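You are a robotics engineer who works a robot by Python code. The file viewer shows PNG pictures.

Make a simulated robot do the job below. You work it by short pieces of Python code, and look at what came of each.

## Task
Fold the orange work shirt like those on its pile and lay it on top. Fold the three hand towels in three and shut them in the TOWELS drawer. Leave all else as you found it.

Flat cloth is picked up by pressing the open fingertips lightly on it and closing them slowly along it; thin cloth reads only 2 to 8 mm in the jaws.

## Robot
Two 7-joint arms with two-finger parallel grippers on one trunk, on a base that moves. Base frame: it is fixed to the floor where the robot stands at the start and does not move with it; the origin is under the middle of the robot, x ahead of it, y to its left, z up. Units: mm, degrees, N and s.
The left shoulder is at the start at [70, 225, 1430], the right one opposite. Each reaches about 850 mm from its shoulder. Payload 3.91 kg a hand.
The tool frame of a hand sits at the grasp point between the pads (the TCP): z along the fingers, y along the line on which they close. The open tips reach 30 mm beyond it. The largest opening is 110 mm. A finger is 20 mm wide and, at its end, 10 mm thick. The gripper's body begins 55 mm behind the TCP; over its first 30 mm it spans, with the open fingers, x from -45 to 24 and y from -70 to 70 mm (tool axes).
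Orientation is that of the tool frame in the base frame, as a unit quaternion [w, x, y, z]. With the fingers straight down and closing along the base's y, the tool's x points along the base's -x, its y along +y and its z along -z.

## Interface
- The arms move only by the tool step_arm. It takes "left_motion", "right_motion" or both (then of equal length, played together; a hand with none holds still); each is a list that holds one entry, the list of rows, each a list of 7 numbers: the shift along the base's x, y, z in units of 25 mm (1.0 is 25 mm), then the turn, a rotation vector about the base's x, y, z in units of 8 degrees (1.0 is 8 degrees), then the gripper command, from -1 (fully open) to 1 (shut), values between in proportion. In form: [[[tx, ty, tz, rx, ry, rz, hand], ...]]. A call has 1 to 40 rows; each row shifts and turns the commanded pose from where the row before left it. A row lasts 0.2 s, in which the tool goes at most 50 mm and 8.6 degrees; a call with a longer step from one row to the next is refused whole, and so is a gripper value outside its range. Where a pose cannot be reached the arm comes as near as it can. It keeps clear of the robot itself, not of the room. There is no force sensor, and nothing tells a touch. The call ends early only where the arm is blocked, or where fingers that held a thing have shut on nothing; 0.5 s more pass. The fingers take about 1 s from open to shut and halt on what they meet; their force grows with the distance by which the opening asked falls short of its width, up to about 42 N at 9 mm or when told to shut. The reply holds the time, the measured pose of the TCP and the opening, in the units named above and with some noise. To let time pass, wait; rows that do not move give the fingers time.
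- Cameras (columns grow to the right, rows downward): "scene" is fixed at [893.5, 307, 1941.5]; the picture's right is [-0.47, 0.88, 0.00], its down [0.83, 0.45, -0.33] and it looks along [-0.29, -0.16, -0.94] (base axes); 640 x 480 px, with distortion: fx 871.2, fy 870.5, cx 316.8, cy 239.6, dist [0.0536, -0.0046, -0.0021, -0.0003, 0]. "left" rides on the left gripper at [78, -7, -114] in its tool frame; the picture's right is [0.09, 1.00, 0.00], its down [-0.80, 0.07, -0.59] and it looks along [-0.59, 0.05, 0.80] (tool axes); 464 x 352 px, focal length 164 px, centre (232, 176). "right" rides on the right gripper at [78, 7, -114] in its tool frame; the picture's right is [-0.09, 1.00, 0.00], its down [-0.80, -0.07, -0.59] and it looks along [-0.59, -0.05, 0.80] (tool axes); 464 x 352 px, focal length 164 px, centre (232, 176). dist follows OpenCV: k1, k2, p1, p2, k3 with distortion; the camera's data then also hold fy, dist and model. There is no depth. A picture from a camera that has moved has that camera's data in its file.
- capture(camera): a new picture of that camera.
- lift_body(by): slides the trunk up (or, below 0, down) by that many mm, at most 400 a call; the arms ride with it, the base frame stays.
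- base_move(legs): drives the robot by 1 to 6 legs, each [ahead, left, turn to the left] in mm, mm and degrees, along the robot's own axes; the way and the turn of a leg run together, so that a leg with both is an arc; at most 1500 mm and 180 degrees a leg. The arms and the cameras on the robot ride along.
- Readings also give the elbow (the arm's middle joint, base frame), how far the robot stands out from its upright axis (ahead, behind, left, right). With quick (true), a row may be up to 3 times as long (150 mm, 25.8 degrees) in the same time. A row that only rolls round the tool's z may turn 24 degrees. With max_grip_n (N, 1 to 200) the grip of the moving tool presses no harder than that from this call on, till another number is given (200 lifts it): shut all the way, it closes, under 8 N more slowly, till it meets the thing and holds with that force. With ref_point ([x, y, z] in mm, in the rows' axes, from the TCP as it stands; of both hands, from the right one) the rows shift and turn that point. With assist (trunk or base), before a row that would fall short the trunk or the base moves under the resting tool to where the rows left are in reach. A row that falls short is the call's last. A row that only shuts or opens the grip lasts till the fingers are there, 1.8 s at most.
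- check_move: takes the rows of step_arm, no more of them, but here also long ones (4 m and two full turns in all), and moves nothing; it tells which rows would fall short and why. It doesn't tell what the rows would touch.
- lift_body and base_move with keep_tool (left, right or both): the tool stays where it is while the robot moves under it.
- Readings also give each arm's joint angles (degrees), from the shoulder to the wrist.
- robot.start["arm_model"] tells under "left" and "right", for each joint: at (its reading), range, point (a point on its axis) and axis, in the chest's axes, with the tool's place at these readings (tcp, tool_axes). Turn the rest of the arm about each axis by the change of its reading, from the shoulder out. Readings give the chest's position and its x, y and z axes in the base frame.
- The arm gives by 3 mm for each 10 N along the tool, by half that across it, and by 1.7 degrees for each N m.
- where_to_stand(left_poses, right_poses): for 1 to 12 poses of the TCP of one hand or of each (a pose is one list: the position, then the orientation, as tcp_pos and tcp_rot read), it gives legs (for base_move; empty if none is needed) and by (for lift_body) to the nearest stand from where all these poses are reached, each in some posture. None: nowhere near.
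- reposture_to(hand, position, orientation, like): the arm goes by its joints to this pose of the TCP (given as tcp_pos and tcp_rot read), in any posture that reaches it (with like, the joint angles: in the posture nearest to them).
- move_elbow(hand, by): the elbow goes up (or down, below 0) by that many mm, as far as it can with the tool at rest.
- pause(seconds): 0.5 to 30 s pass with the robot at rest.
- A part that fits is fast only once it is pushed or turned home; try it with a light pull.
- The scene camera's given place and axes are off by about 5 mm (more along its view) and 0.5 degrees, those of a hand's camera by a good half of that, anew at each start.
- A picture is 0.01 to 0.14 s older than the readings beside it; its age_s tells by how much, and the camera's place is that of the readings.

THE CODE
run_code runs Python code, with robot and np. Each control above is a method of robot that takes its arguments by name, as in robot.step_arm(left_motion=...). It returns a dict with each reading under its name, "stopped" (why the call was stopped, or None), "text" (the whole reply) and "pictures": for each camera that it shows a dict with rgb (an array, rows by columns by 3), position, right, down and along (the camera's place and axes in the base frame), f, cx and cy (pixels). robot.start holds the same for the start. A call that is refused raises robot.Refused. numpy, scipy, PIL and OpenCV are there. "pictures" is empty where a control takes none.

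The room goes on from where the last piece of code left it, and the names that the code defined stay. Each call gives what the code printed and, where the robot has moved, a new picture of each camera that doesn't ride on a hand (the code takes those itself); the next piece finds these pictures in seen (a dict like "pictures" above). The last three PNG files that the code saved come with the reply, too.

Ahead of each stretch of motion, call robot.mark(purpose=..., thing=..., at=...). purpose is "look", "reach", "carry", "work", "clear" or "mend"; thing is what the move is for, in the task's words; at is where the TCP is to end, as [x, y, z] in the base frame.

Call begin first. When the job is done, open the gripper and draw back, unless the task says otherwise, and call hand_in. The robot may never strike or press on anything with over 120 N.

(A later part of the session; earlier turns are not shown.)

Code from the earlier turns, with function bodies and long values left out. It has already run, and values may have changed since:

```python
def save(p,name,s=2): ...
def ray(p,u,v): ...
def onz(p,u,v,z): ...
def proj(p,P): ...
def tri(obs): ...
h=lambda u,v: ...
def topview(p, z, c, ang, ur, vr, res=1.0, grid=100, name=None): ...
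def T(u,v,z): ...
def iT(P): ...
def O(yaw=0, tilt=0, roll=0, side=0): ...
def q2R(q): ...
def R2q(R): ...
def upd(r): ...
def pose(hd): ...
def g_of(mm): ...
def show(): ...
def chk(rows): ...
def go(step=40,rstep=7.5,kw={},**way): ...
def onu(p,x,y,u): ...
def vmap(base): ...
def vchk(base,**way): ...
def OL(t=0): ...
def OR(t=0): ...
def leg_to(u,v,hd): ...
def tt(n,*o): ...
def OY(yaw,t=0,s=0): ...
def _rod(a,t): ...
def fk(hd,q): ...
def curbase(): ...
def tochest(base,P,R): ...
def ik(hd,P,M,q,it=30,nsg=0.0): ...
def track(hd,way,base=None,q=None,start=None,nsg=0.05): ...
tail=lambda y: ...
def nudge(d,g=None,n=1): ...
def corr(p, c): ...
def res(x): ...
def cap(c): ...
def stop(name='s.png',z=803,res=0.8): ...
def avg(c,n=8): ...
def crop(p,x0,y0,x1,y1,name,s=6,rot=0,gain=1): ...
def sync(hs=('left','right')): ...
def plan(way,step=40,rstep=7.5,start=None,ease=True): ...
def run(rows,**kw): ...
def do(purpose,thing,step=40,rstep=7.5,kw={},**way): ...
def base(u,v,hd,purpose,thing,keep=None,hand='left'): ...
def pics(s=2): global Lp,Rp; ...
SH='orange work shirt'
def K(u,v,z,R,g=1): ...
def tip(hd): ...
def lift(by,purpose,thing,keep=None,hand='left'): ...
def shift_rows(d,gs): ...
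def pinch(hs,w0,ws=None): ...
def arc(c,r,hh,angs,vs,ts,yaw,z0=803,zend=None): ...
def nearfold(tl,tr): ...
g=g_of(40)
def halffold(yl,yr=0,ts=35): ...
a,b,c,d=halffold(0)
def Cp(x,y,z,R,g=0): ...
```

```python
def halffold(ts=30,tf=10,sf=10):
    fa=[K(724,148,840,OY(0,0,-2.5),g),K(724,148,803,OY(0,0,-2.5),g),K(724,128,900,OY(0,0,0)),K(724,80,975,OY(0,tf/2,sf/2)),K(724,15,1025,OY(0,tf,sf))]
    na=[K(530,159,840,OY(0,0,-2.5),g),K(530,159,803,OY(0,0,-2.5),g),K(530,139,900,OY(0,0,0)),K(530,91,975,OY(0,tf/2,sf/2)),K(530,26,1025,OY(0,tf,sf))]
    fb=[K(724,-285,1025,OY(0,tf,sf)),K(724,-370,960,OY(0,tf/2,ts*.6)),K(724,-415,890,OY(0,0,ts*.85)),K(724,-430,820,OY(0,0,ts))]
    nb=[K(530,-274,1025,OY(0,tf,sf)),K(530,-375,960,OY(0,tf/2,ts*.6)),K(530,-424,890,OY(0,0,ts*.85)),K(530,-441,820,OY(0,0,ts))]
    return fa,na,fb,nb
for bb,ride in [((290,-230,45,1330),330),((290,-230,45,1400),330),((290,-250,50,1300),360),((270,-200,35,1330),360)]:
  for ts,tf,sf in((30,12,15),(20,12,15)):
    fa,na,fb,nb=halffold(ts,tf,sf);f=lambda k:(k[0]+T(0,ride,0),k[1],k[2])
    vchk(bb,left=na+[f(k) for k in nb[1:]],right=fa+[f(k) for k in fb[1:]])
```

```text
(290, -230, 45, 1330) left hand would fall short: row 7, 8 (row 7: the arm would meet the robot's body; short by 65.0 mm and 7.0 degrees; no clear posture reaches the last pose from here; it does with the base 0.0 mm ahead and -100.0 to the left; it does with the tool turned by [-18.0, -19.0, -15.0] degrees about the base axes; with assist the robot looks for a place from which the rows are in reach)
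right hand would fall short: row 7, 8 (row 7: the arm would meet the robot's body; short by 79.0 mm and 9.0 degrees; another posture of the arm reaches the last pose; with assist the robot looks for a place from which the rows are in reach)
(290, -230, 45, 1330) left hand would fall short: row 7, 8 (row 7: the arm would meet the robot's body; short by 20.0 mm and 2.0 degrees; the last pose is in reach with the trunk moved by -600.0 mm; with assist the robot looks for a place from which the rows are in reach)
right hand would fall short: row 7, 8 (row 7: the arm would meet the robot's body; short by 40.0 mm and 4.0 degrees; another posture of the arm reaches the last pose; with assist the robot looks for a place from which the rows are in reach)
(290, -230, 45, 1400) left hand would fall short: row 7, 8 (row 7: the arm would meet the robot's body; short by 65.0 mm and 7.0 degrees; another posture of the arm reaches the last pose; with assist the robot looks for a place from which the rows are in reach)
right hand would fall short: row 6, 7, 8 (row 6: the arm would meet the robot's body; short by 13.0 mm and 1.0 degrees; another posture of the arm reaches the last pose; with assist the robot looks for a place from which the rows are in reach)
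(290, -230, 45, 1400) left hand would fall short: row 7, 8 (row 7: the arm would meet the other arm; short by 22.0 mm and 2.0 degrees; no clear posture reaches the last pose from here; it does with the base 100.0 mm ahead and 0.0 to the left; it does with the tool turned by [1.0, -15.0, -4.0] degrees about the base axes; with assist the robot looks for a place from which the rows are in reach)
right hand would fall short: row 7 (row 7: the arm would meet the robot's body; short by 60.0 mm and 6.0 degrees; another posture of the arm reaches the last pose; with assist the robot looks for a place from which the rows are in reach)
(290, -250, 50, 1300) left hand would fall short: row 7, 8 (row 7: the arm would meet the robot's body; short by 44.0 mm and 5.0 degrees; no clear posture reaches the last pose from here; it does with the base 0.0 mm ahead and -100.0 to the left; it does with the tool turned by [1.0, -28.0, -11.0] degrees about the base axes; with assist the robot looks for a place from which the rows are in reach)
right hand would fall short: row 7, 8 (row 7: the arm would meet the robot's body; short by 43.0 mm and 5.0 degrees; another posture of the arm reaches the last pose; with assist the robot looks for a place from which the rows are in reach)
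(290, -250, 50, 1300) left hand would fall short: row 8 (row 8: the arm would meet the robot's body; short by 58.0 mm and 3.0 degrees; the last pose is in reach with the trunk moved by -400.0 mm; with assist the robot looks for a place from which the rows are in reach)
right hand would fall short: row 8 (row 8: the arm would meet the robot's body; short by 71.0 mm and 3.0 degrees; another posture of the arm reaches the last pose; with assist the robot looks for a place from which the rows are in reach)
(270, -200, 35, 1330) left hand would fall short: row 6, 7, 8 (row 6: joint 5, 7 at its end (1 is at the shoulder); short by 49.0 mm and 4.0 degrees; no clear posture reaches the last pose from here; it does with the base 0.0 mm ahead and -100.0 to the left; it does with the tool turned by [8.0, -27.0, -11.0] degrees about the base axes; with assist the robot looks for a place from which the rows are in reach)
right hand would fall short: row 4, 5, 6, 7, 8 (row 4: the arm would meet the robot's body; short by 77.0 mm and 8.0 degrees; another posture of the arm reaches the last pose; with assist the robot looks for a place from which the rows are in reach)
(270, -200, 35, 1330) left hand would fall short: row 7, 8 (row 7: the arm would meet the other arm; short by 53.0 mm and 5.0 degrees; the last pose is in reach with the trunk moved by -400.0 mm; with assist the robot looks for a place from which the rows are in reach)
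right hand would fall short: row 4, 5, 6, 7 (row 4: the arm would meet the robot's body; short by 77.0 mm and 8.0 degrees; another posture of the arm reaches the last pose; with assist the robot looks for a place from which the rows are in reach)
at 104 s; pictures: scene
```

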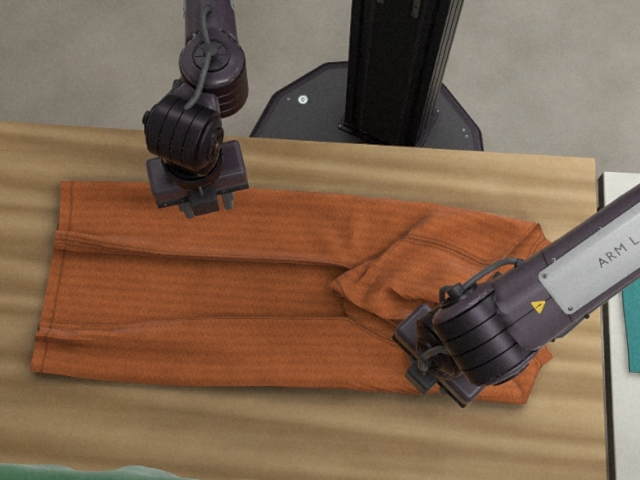

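```python
def halffold(ts=30,tf=5,sf=10,ride=430):
    fa=[K(724,148,840,OY(0,0,-2.5),g),K(724,148,803,OY(0,0,-2.5),g),K(724,128,885,OY(0,0,0)),K(724,65,980,OY(0,tf,sf))]
    na=[K(530,159,840,OY(0,0,-2.5),g),K(530,159,803,OY(0,0,-2.5),g),K(530,139,885,OY(0,0,0)),K(530,76,980,OY(0,tf,sf))]
    fb=[K(724,-412,890,OY(0,0,ts*.7)),K(724,-430,820,OY(0,0,ts))]
    nb=[K(530,-418,890,OY(0,0,ts*.7)),K(530,-441,820,OY(0,0,ts))]
    return fa,na,fb,nb
for bb,ride in [((290,-250,45,1400),430),((290,-270,50,1380),430),((250,-250,45,1350),440),((280,-280,40,1350),430)]:
  for ts in(35,25):
    fa,na,fb,nb=halffold(ts);f=lambda k:(k[0]+T(0,ride,0),k[1],k[2])
    print(ts,end=' ');vchk(bb,left=na+[f(k) for k in nb],right=fa+[f(k) for k in fb])
```

```text
35 (290, -250, 45, 1400) left hand would fall short: row 6 (row 6: the arm would meet the robot's body; short by 28.0 mm and 4.0 degrees; another posture of the arm reaches the last pose; with assist the robot looks for a place from which the rows are in reach)
right hand would fall short: row 2 (row 2: the arm is stretched; short by 26.0 mm and 0.0 degrees; another posture of the arm reaches the last pose; with assist the robot looks for a place from which the rows are in reach)
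25 (290, -250, 45, 1400) right hand would fall short: row 2 (row 2: the arm is stretched; short by 26.0 mm and 0.0 degrees; another posture of the arm reaches the last pose; with assist the robot looks for a place from which the rows are in reach)
35 (290, -270, 50, 1380) left hand would fall short: row 6 (row 6: the arm would meet the robot's body; short by 29.0 mm and 4.0 degrees; the last pose is in reach with the trunk moved by -500.0 mm; with assist the robot looks for a place from which the rows are in reach)
right hand would fall short: row 4 (row 4: the arm would meet the robot's body; short by 35.0 mm and 3.0 degrees; another posture of the arm reaches the last pose; with assist the robot looks for a place from which the rows are in reach)
25 (290, -270, 50, 1380) right hand would fall short: row 4 (row 4: the arm would meet the robot's body; short by 35.0 mm and 3.0 degrees; another posture of the arm reaches the last pose; with assist the robot looks for a place from which the rows are in reach)
35 (250, -250, 45, 1350) left hand would fall short: row 5, 6 (row 5: the arm would meet the other arm; short by 6.0 mm and 1.0 degrees; the last pose is in reach with the trunk moved by -450.0 mm; with assist the robot looks for a place from which the rows are in reach)
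right hand would fall short: row 2, 5 (row 2: the arm is stretched; short by 6.0 mm and 0.0 degrees; another posture of the arm reaches the last pose; with assist the robot looks for a place from which the rows are in reach)
25 (250, -250, 45, 1350) left hand would fall short: row 6 (row 6: the arm would meet the other arm; short by 48.0 mm and 5.0 degrees; the last pose is in reach with the trunk moved by -300.0 mm; with assist the robot looks for a place from which the rows are in reach)
right hand would fall short: row 2, 5, 6 (row 2: the arm is stretched; short by 6.0 mm and 0.0 degrees; another posture of the arm reaches the last pose; with assist the robot looks for a place from which the rows are in reach)
35 (280, -280, 40, 1350) right hand would fall short: row 1, 2, 3, 4, 5 (row 1: the arm would meet the robot's body; short by 38.0 mm and 13.0 degrees; another posture of the arm reaches the last pose; with assist the robot looks for a place from which the rows are in reach)
25 (280, -280, 40, 1350) right hand would fall short: row 1, 2, 3, 4, 5 (row 1: the arm would meet the robot's body; short by 38.0 mm and 13.0 degrees; another posture of the arm reaches the last pose; with assist the robot looks for a place from which the rows are in reach)
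at 104 s; pictures: scene
```

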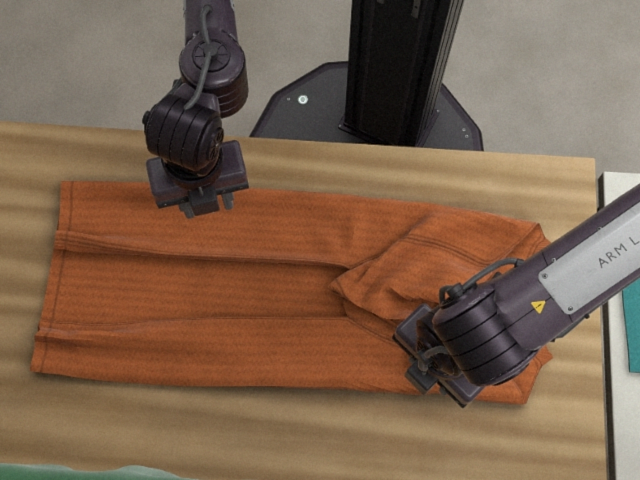

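```python
base(290,-232,46,'reach',SH)
pics();S13=stop()
b0=curbase()
fa,na,fb,nb=halffold(25);f=lambda k:(k[0]+T(0,440,0),k[1],k[2])
for cz in(1385,1370,1355):
    vchk((b0[0],b0[1],b0[2],cz),left=na+[f(k) for k in nb],right=fa+[f(k) for k in fb])
```

```text
left uvz [418.2 304.3 910.7] z-axis [-0.  0. -1.] y-axis [-0.44  0.9   0.  ] open 39.9 J [60.3, 46.6, -89.5, 79.1, -64.7, -15.9, 98.8] elbow [ 160.7  253.2 1298. ]
right uvz [622.2  14.1 915.5] z-axis [ 0. -0. -1.] y-axis [-1.    0.06 -0.  ] open 39.9 J [-0.6, 2.5, -32.0, 94.9, 28.7, -93.3, -36.9] elbow [ 514.8 -327.4 1107. ]
t 107.6 base uv [ 292.4 -230. ] head 46.6 chest z 1406.8 stopped None
(np.float64(292.4), np.float64(-230.0), np.float64(46.64514221071249), 1385) every row is in reach
(np.float64(292.4), np.float64(-230.0), np.float64(46.64514221071249), 1370) left hand would fall short: row 6 (row 6: the arm would meet the other arm; short by 48.0 mm and 5.0 degrees; the last pose is in reach with the trunk moved by -350.0 mm; with assist the robot looks for a place from which the rows are in reach)
right hand would fall short: row 5, 6 (row 5: the arm would meet the robot's body; short by 23.0 mm and 2.0 degrees; another posture of the arm reaches the last pose; with assist the robot looks for a place from which the rows are in reach)
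(np.float64(292.4), np.float64(-230.0), np.float64(46.64514221071249), 1355) left hand would fall short: row 6 (row 6: the arm would meet the other arm; short by 44.0 mm and 5.0 degrees; the last pose is in reach with the trunk moved by -300.0 mm; with assist the robot looks for a place from which the rows are in reach)
right hand would fall short: row 5, 6 (row 5: the arm would meet the robot's body; short by 21.0 mm and 2.0 degrees; another posture of the arm reaches the last pose; with assist the robot looks for a place from which the rows are in reach)
at 108 s; pictures: scene, l.png, r.png, s.png
```

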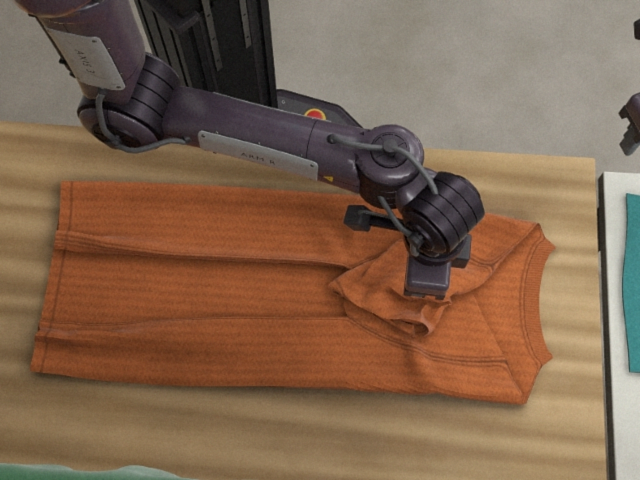

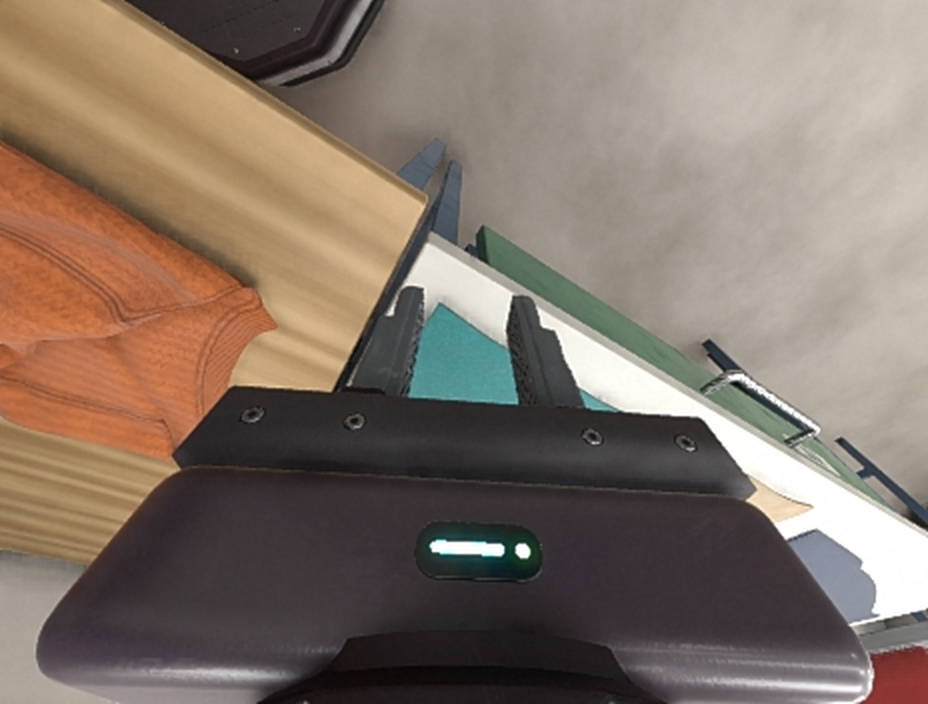

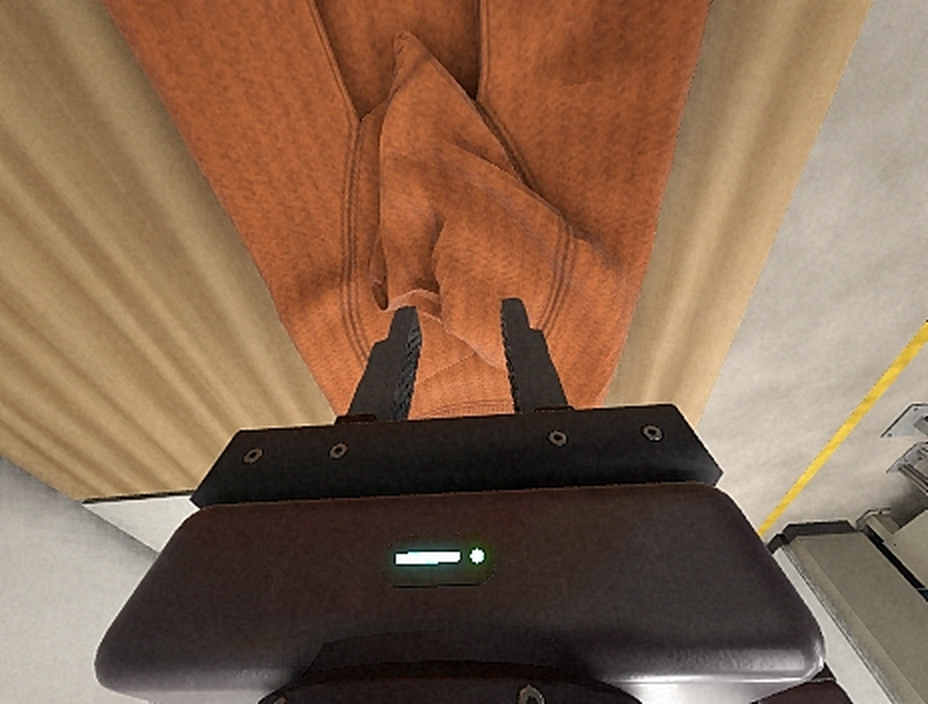

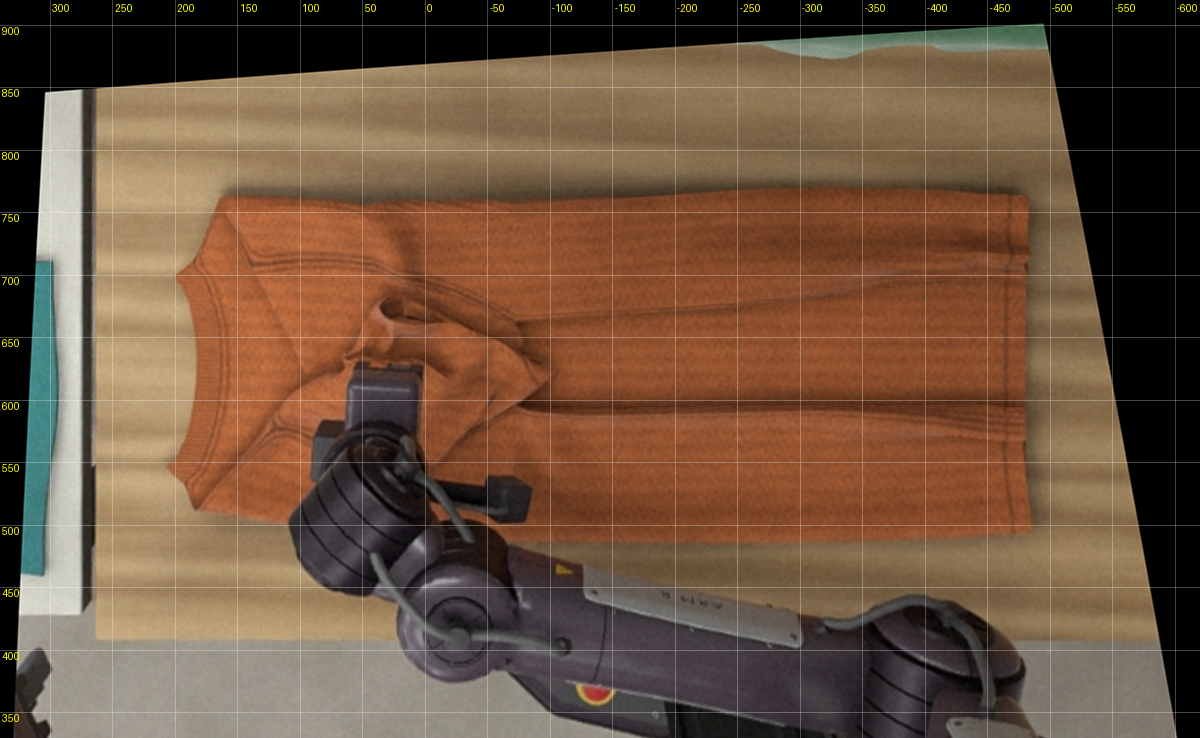

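```python
lift(-22,'reach',SH)
ok=do('reach',SH,step=35,left=[K(520,170,860,OY(10),g),K(556,92,835,OY(0),g),K(556,92,804,OY(0),g)],right=[K(690,105,860,OY(25),g),K(724,148,830,OY(0,0,-2.5),g),K(724,148,801.8,OY(0,0,-2.5),g)])
print(tip('left'),tip('right'));pics()
```

```text
left uvz [418.7 303.9 889.5] z-axis [-0.  0. -1.] y-axis [-0.44  0.9   0.  ] open 39.9 J [60.3, 46.5, -89.5, 79.0, -64.7, -15.9, 98.8] elbow [ 162.1  253.7 1276. ]
right uvz [622.2  13.3 894. ] z-axis [ 0.  0. -1.] y-axis [-1.    0.06 -0.  ] open 39.9 J [-0.6, 2.5, -32.1, 95.0, 29.2, -93.3, -37.2] elbow [ 514.8 -327.4 1085. ]
t 108.6 base uv [ 292.3 -229.9] head 46.5 chest z 1385.0 stopped None
left lag [ 0.5 -1.   1.1]
right lag [0.8 1.8 0.7]
left uvz [556.5  91.  835.1] z-axis [ 0.  0. -1.] y-axis [0. 1. 0.] open 39.9 J [55.8, 13.7, -96.9, 70.7, -63.3, -26.3, 96.1] elbow [ 307.   185.9 1217. ]
right uvz [724.8 151.1 832.5] z-axis [ 0.   -0.04 -1.  ] y-axis [ 0.    1.   -0.04] open 39.9 J [38.3, -13.6, -14.7, 29.2, 7.8, -71.4, 59.1] elbow [ 583.3 -142.2 1169. ]
t 112.8 base uv [ 292.4 -230. ] head 46.5 chest z 1385.0 stopped None
[556.7  91.  805.1] [724.9 149.8 802.5]
at 113 s; pictures: scene, l.png, r.png
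```

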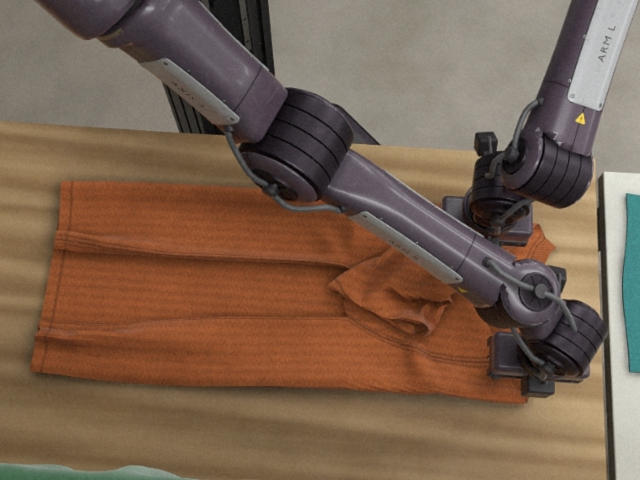

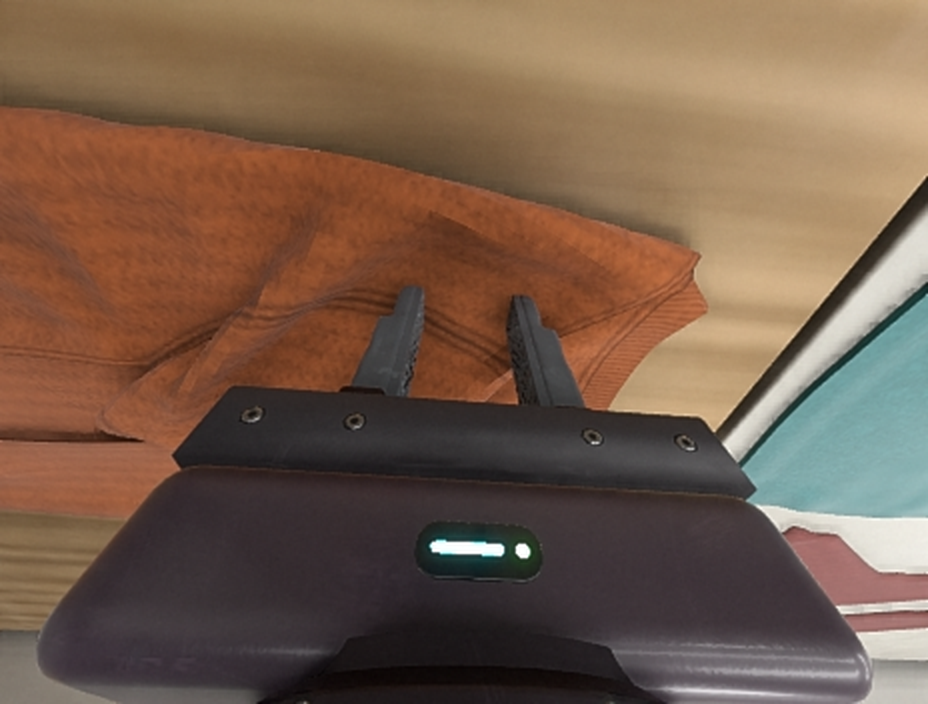

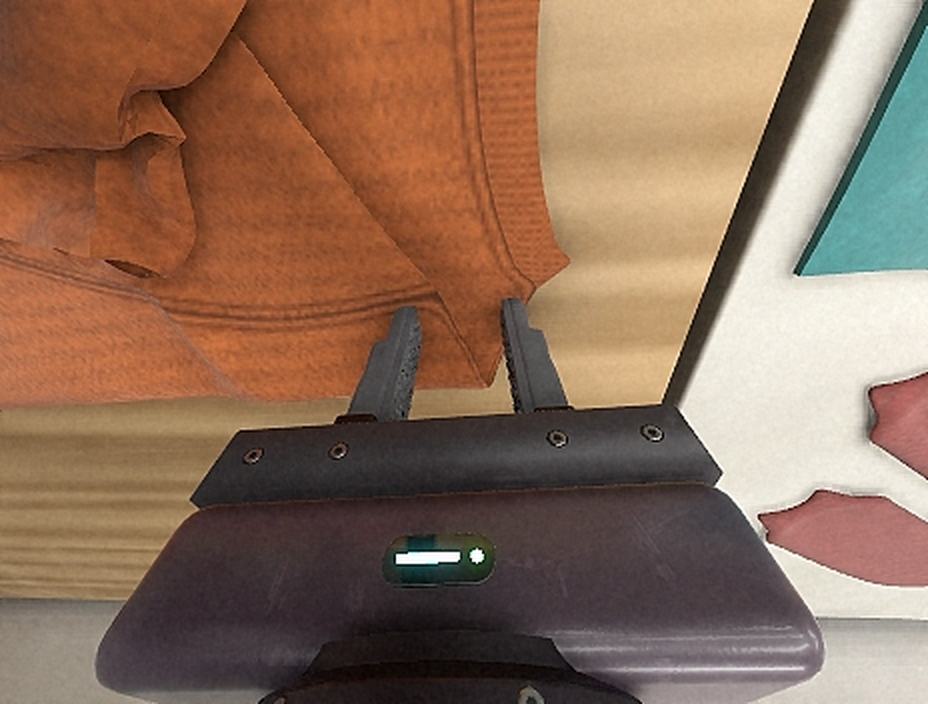

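```python
R_=K(724,148,800.6,OY(0,0,-2.5),g)
ok=do('work',SH,step=8,left=[K(552,93,804,OY(0),g),K(520,105,804,OY(0),g),K(520,112,835,OY(0),g)],right=[R_,R_,R_])
pics();S14=stop()
```

```text
right lag [1.  2.2 1.6]
left uvz [519.8 112.2 864.9] z-axis [ 0. -0. -1.] y-axis [ 0.  1. -0.] open 39.9 J [58.2, 23.2, -96.3, 82.9, -66.2, -26.6, 99.2] elbow [ 269.5  217.2 1234. ]
right uvz [725.  151.5 832.2] z-axis [ 0.   -0.05 -1.  ] y-axis [-0.    1.   -0.05] open 39.9 J [38.9, -13.7, -14.5, 28.1, 7.6, -70.9, 59.2] elbow [ 584.1 -140.4 1172. ]
t 115.3 base uv [ 292.4 -230. ] head 46.5 chest z 1385.6 stopped None
at 115 s; pictures: scene, l.png, r.png, s.png
```

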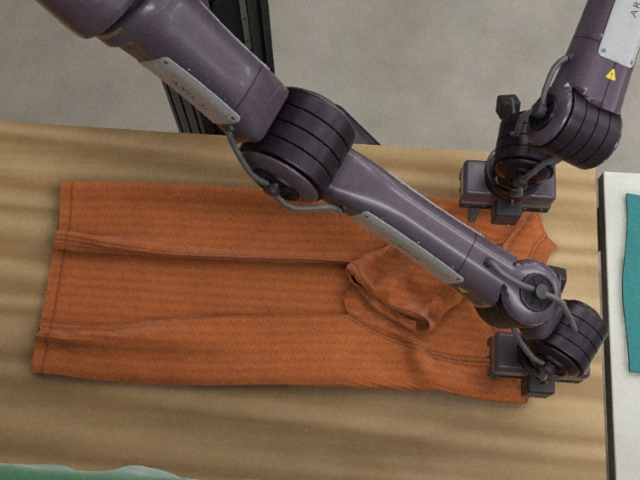

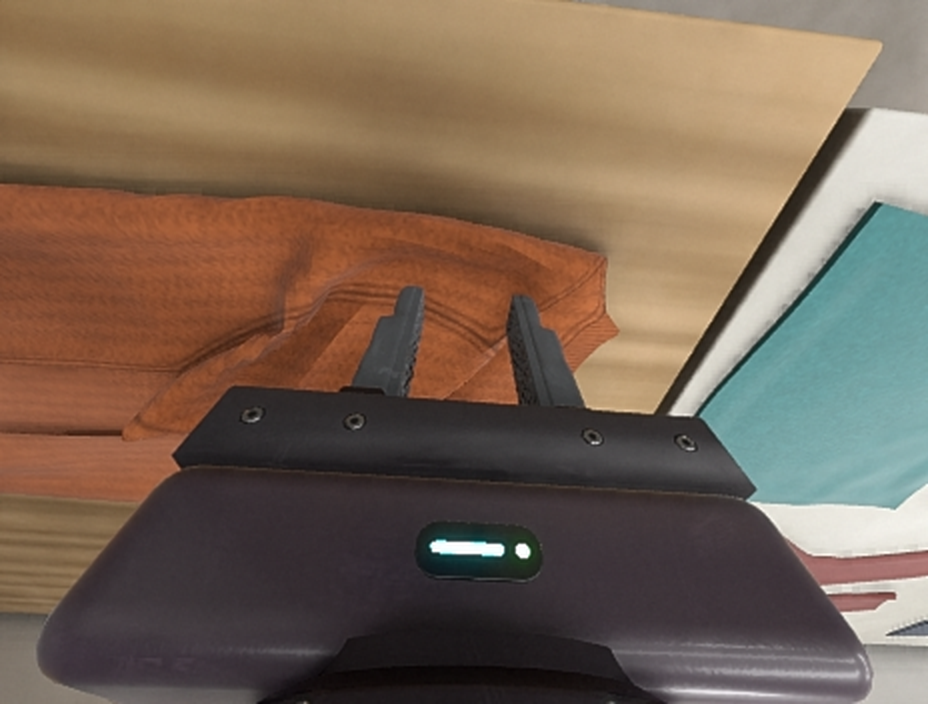

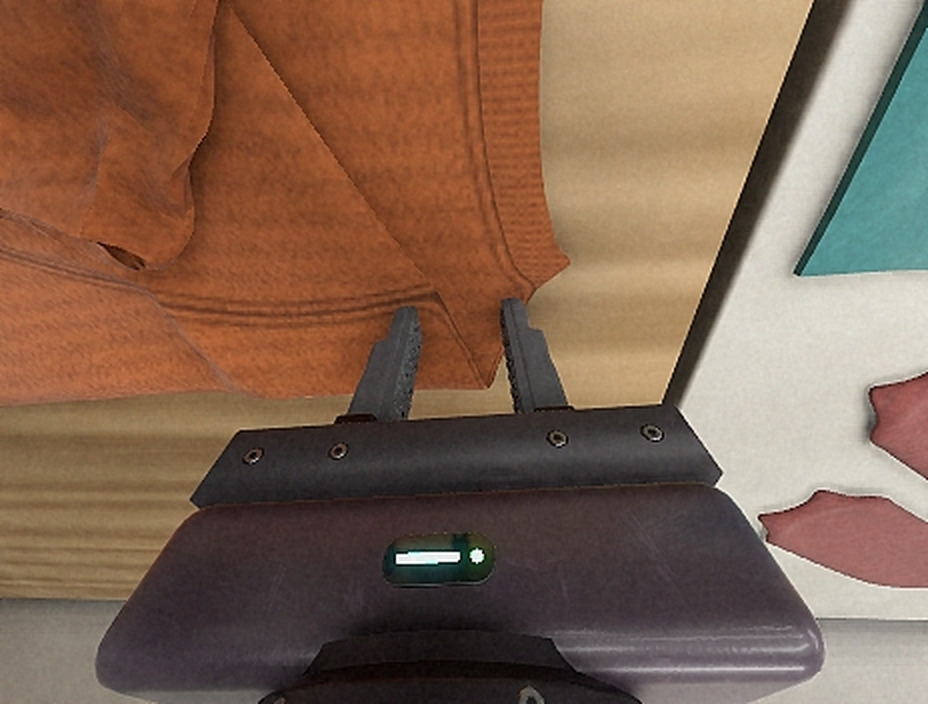

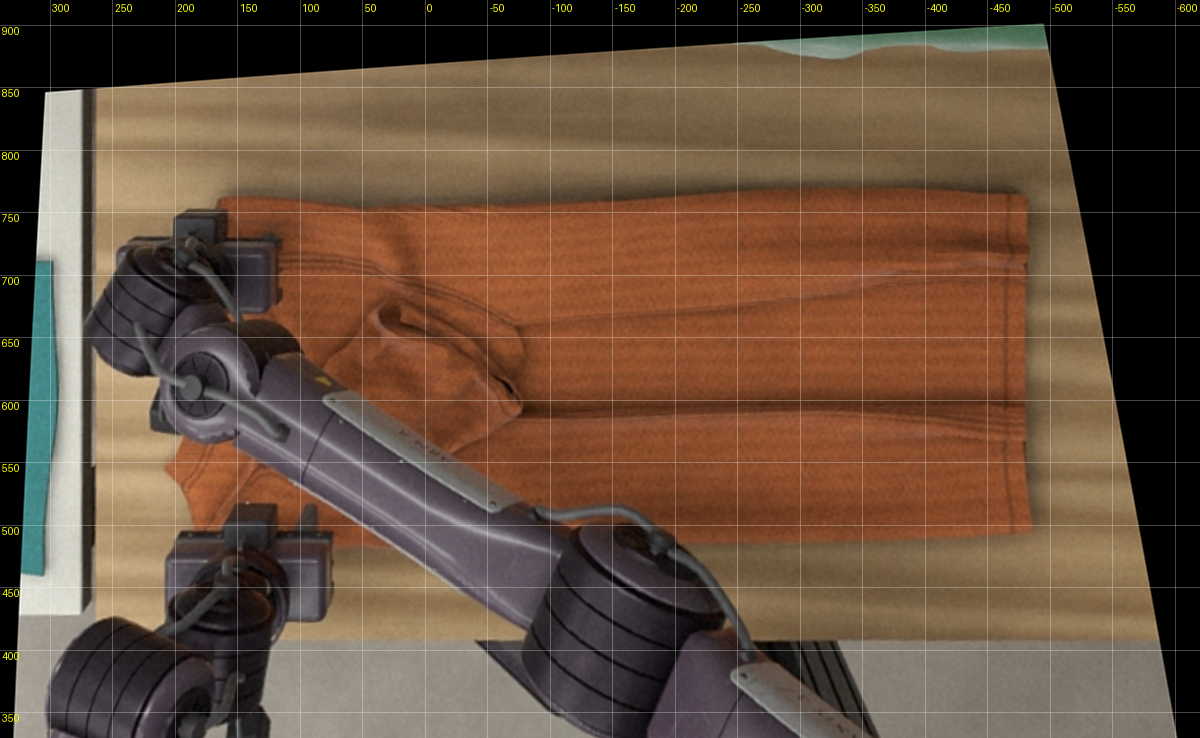

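```python
print([iT(onz(Lp,*h(*p),805)).tolist() for p in((604,255),(606,315),(620,331),(552,305),(400,210))])
e=iT(onz(Lp,*h(606,315),805))
uL,vL=523.,float(e[1]-32)
print(uL,vL)
if do('reach',SH,step=20,left=[K(uL,vL-5,828,OY(0,0,-2.5),g),K(uL,vL,815,OY(0,0,-2.5),g),K(uL,vL,801.2,OY(0,0,-2.5),g)]):
    pics()
```

```text
[[498.2, 184.5, 805.0], [534.2, 198.4, 805.0], [544.6, 211.2, 805.0], [530.5, 164.1, 805.0], [485.1, 75.5, 805.0]]
523.0 166.4
left lag [0.1 0.3 2. ]
right lag [0.9 2.1 1.6]
left uvz [523.1 168.  833.2] z-axis [ 0.   -0.04 -1.  ] y-axis [ 0.    1.   -0.04] open 39.9 J [57.4, 23.2, -96.1, 69.8, -60.7, -18.9, 86.0] elbow [ 268.7  215.3 1231. ]
right uvz [724.9 151.5 832.2] z-axis [ 0.   -0.05 -1.  ] y-axis [-0.    1.   -0.05] open 39.9 J [38.9, -13.7, -14.5, 28.1, 7.6, -70.8, 59.2] elbow [ 584.1 -140.4 1172. ]
t 116.7 base uv [ 292.4 -230. ] head 46.5 chest z 1385.7 stopped None
at 117 s; pictures: scene, l.png, r.png
```

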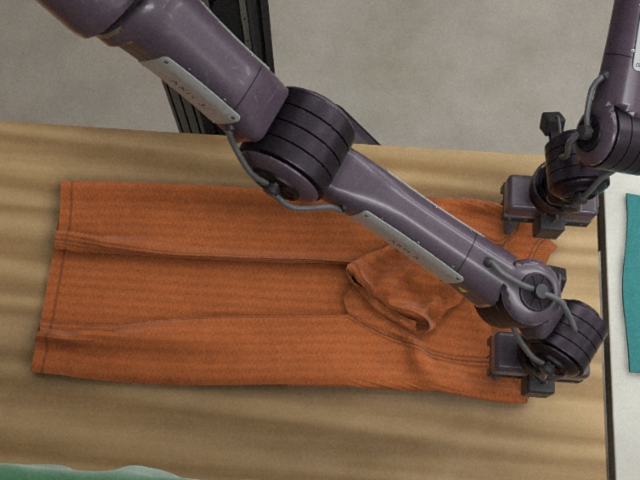

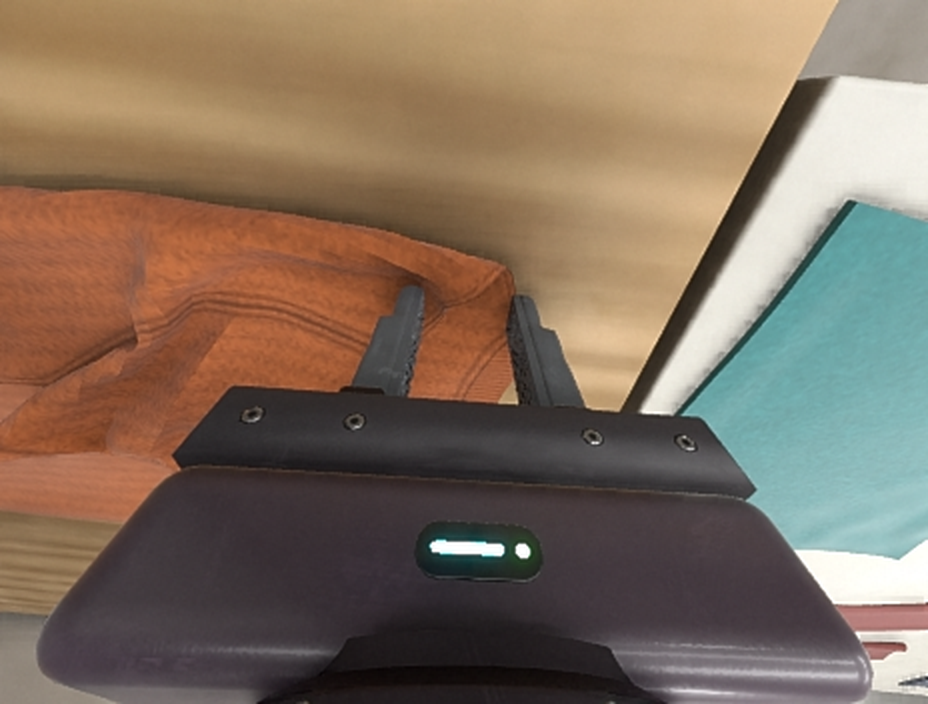

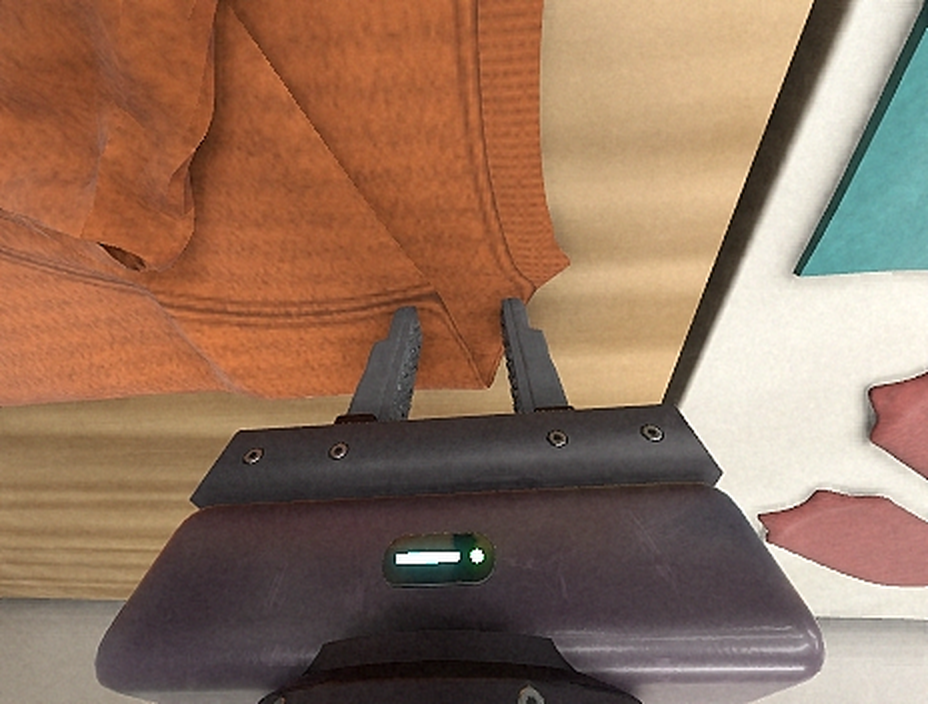

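```python
robot.mark(purpose='work',thing=SH,at=pose('left')[0].tolist())
pinch(['left','right'],40);show();pics();S14=stop()
```

```text
left lag [ 1.2 -1.4  2.3]
right lag [0.8 1.8 2.1]
left uvz [524.2 166.3 833.5] z-axis [ 0.   -0.05 -1.  ] y-axis [ 0.    1.   -0.05] open 7.9 J [57.4, 22.8, -96.0, 69.3, -61.1, -18.6, 86.0] elbow [ 270.1  213.6 1231. ]
right uvz [724.8 151.1 832.7] z-axis [ 0.   -0.04 -1.  ] y-axis [-0.    1.   -0.04] open 6.6 J [39.0, -13.7, -14.2, 28.0, 7.4, -70.9, 59.1] elbow [ 584.1 -140.4 1172. ]
t 123.2 base uv [ 292.4 -230. ] head 46.5 chest z 1385.6 stopped None
at 123 s; pictures: scene, l.png, r.png, s.png
```

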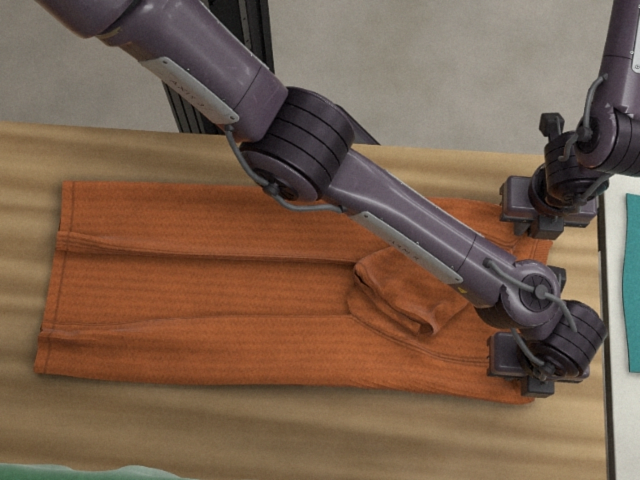

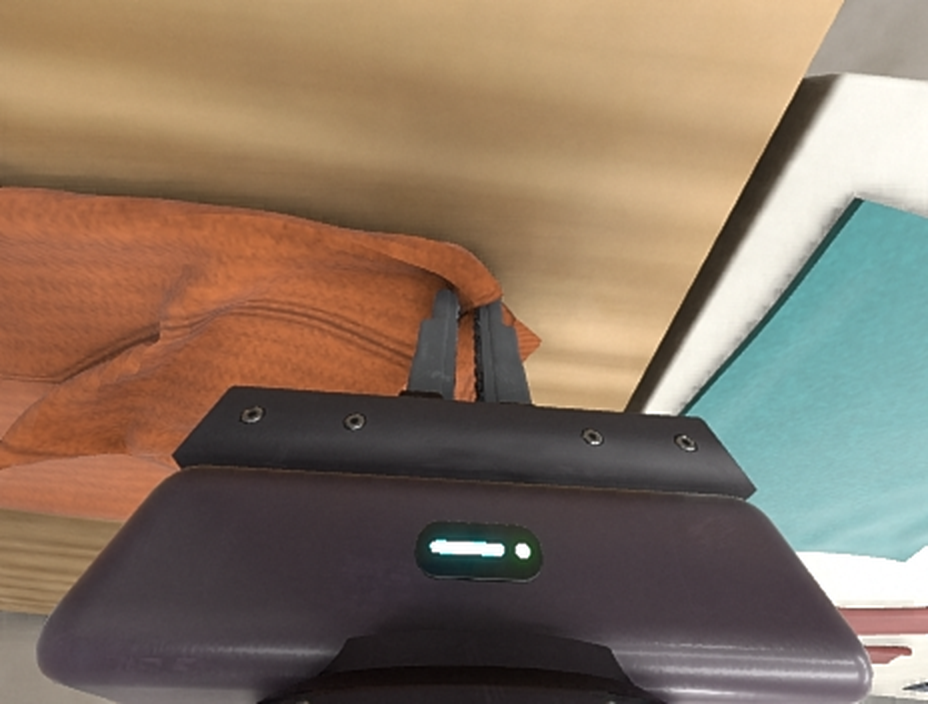

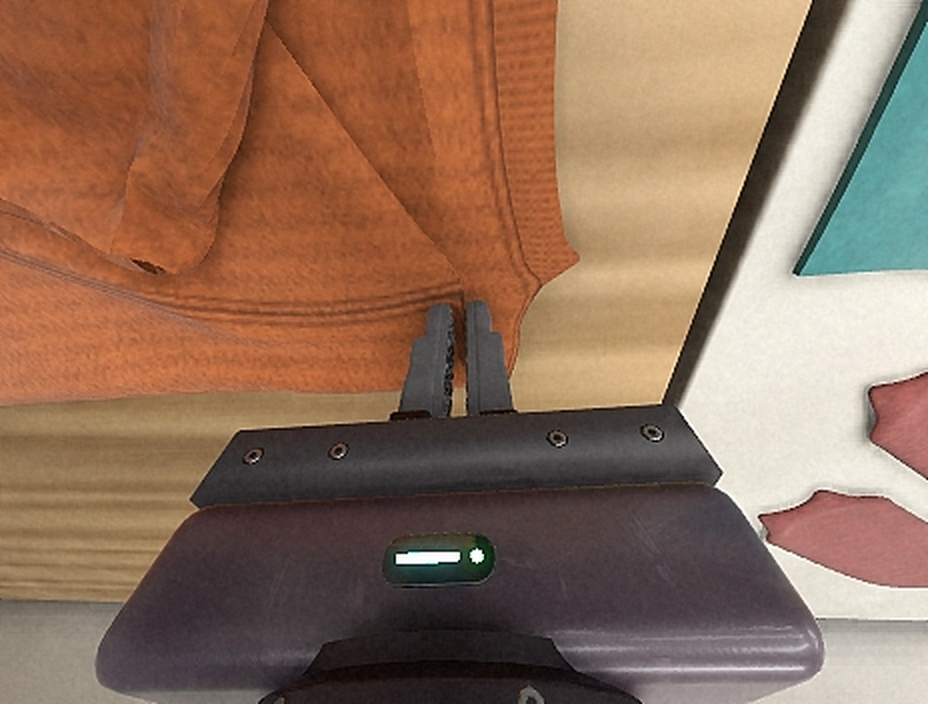

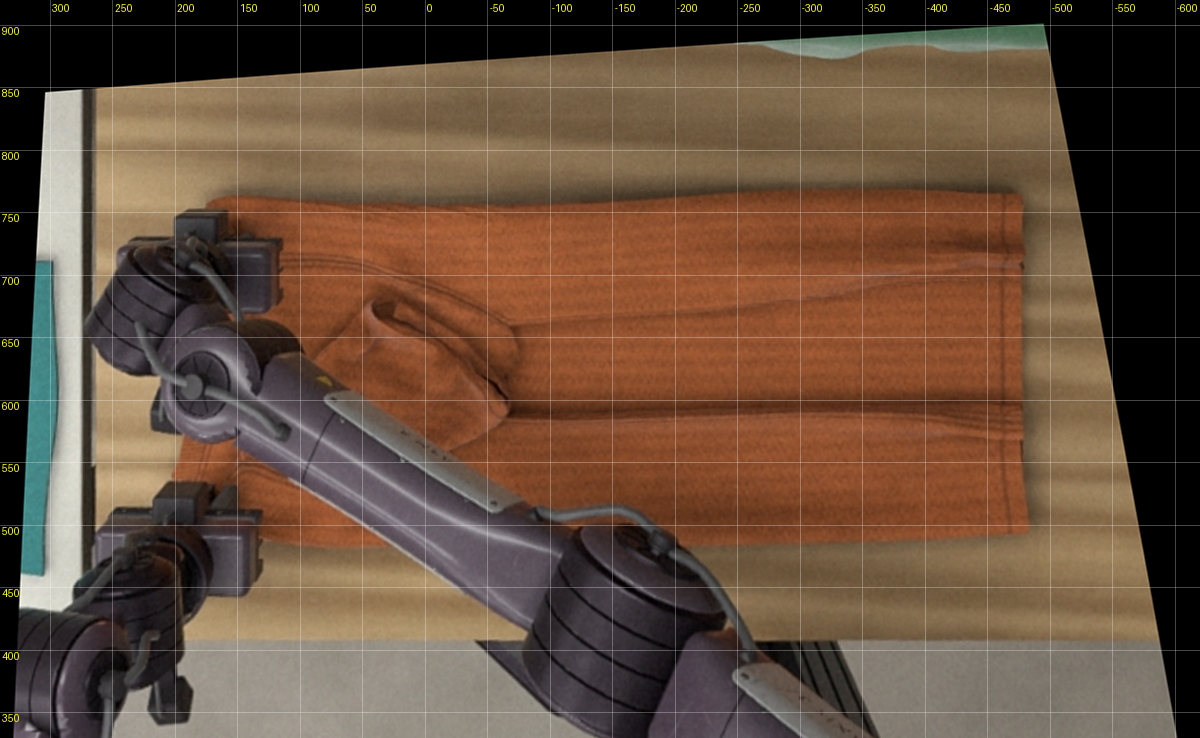

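```python
La,Ra=avg('left',6),avg('right',6)
crop(La,190,110,280,205,'l.png',10,0,1.5);crop(Ra,185,115,295,210,'r.png',10,0,1.5)
```

```text
at 123 s; pictures: l.png, r.png
```

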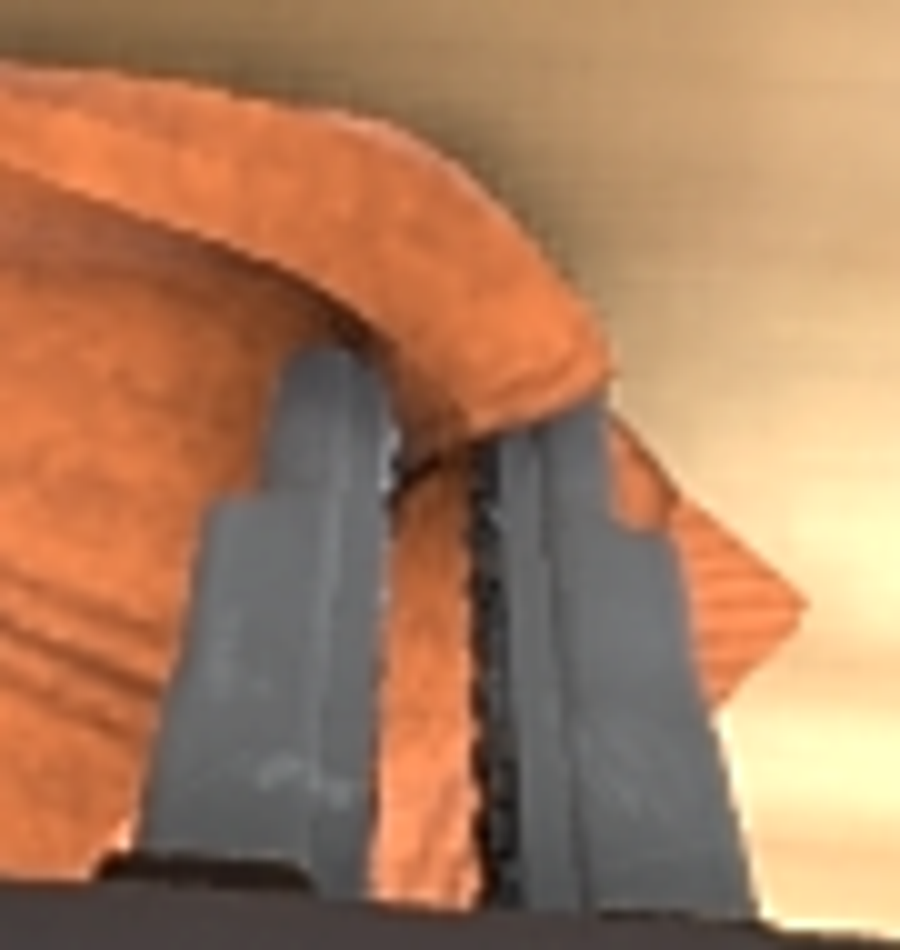

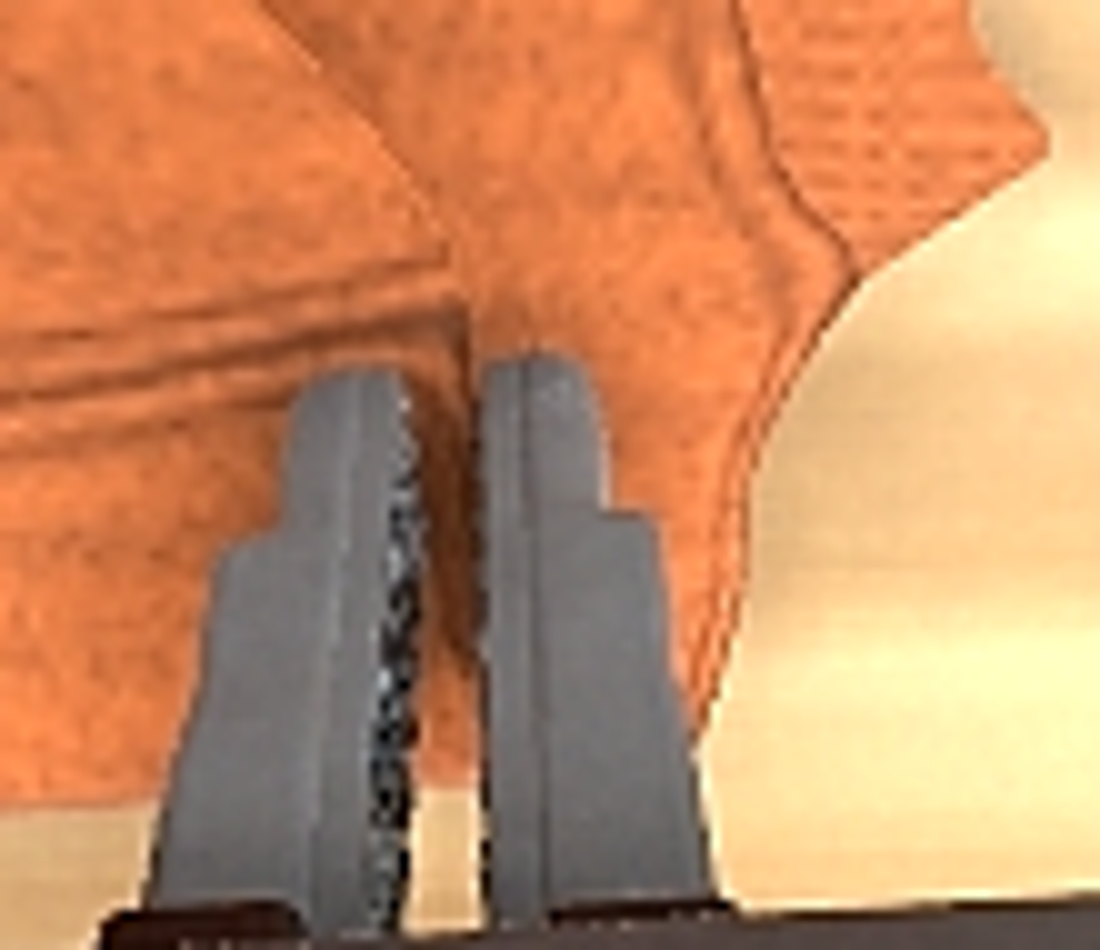

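```python
g=g_of(36)
def hemfold(ts):
    def one(u): return [K(u,-449,850,OY(0),g),K(u,-449,803,OY(0),g),K(u,-425,895,OY(0)),K(u,-365,995,OY(0,5,5))],[K(u,65,995,OY(0,5,5)),K(u,118,900,OY(0,0,ts*.6)),K(u,135,825,OY(0,0,ts))]
    return one(525),one(740)
for bv in(-600,-630,-660):
  for ts in(-10,-22):
    (na,nb),(fa,fb)=hemfold(ts);f=lambda k:(k[0]-T(0,430,0),k[1],k[2])
    print(ts,end=' ');vchk((292,bv,46.5,1385),left=[K(525,bv+230+100,860,OY(0),g)]+na+[f(k) for k in nb[1:]],right=[K(735,bv+230+100,860,OY(0),g)]+fa+[f(k) for k in fb[1:]])
```

```text
-10 (292, -600, 46.5, 1385) every row is in reach
-22 (292, -600, 46.5, 1385) every row is in reach
-10 (292, -630, 46.5, 1385) every row is in reach
-22 (292, -630, 46.5, 1385) right hand would fall short: row 7 (row 7: the arm is stretched; short by 13.0 mm and 1.0 degrees; the last pose is in reach with the trunk moved by -150.0 mm; with assist the robot looks for a place from which the rows are in reach)
-10 (292, -660, 46.5, 1385) every row is in reach
-22 (292, -660, 46.5, 1385) right hand would fall short: row 7 (row 7: the arm is stretched; short by 36.0 mm and 4.0 degrees; the last pose is in reach with the trunk moved by -100.0 mm; with assist the robot looks for a place from which the rows are in reach)
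at 123 s; pictures: scene
```

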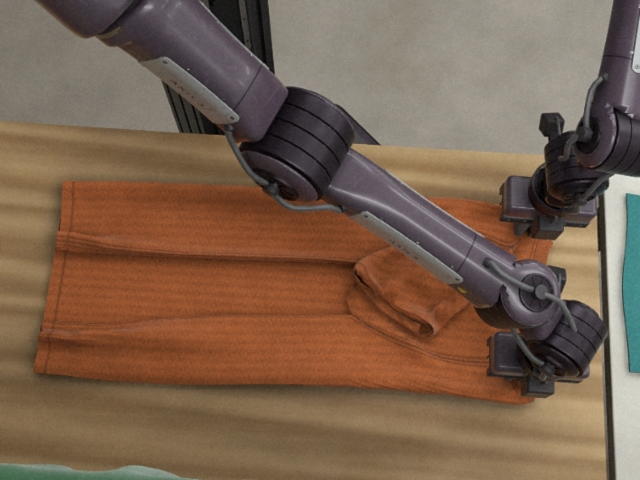

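```python
robot.mark(purpose='mend',thing=SH,at=T(525,-79,900).tolist())
run({hd:shift_rows(T(0,12,4.5),[g_of(18),g_of(28),g_of(36)])+shift_rows(T(0,2,1),[g]) for hd in('left','right')})
ok=do('reach',SH,step=40,left=[K(524,175,840,OY(0),g),K(525,100,875,OY(0),g),K(525,-79,870,OY(0),g)],right=[K(725,158,840,OY(0),g),K(730,90,875,OY(0),g),K(740,-79,870,OY(0),g)])
if ok:
    base(292,-600,46.5,'reach',SH);pics();S15=stop()
```

```text
right lag [ 1.7  2.8 -2.6]
left uvz [525.1 -80.3 900.2] z-axis [-0.  0. -1.] y-axis [-0.  1.  0.] open 35.6 J [61.4, 0.4, -106.9, 91.5, -73.7, -29.2, 134.9] elbow [ 369.2  151.2 1236. ]
right uvz [739.4 -80.2 899.3] z-axis [ 0.  0. -1.] y-axis [0. 1. 0.] open 35.6 J [-6.7, 1.0, -3.2, 100.9, 8.7, -93.9, 41.1] elbow [ 495.9 -349.6 1085. ]
t 128.2 base uv [ 292.4 -230. ] head 46.5 chest z 1385.1 stopped None
left uvz [ 523.6 -450.5  900.3] z-axis [-0.  0. -1.] y-axis [-0.  1.  0.] open 35.6 J [61.3, 0.4, -106.9, 91.5, -73.8, -29.2, 134.9] elbow [ 367.8 -218.1 1236. ]
right uvz [ 738.1 -450.3  899.5] z-axis [ 0.  0. -1.] y-axis [-0.  1.  0.] open 35.6 J [-6.7, 1.0, -3.2, 100.9, 8.7, -93.9, 41.1] elbow [ 494.5 -718.9 1085. ]
t 131.1 base uv [ 291.  -604.5] head 46.5 chest z 1385.1 stopped None
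at 131 s; pictures: scene, l.png, r.png, s.png
```

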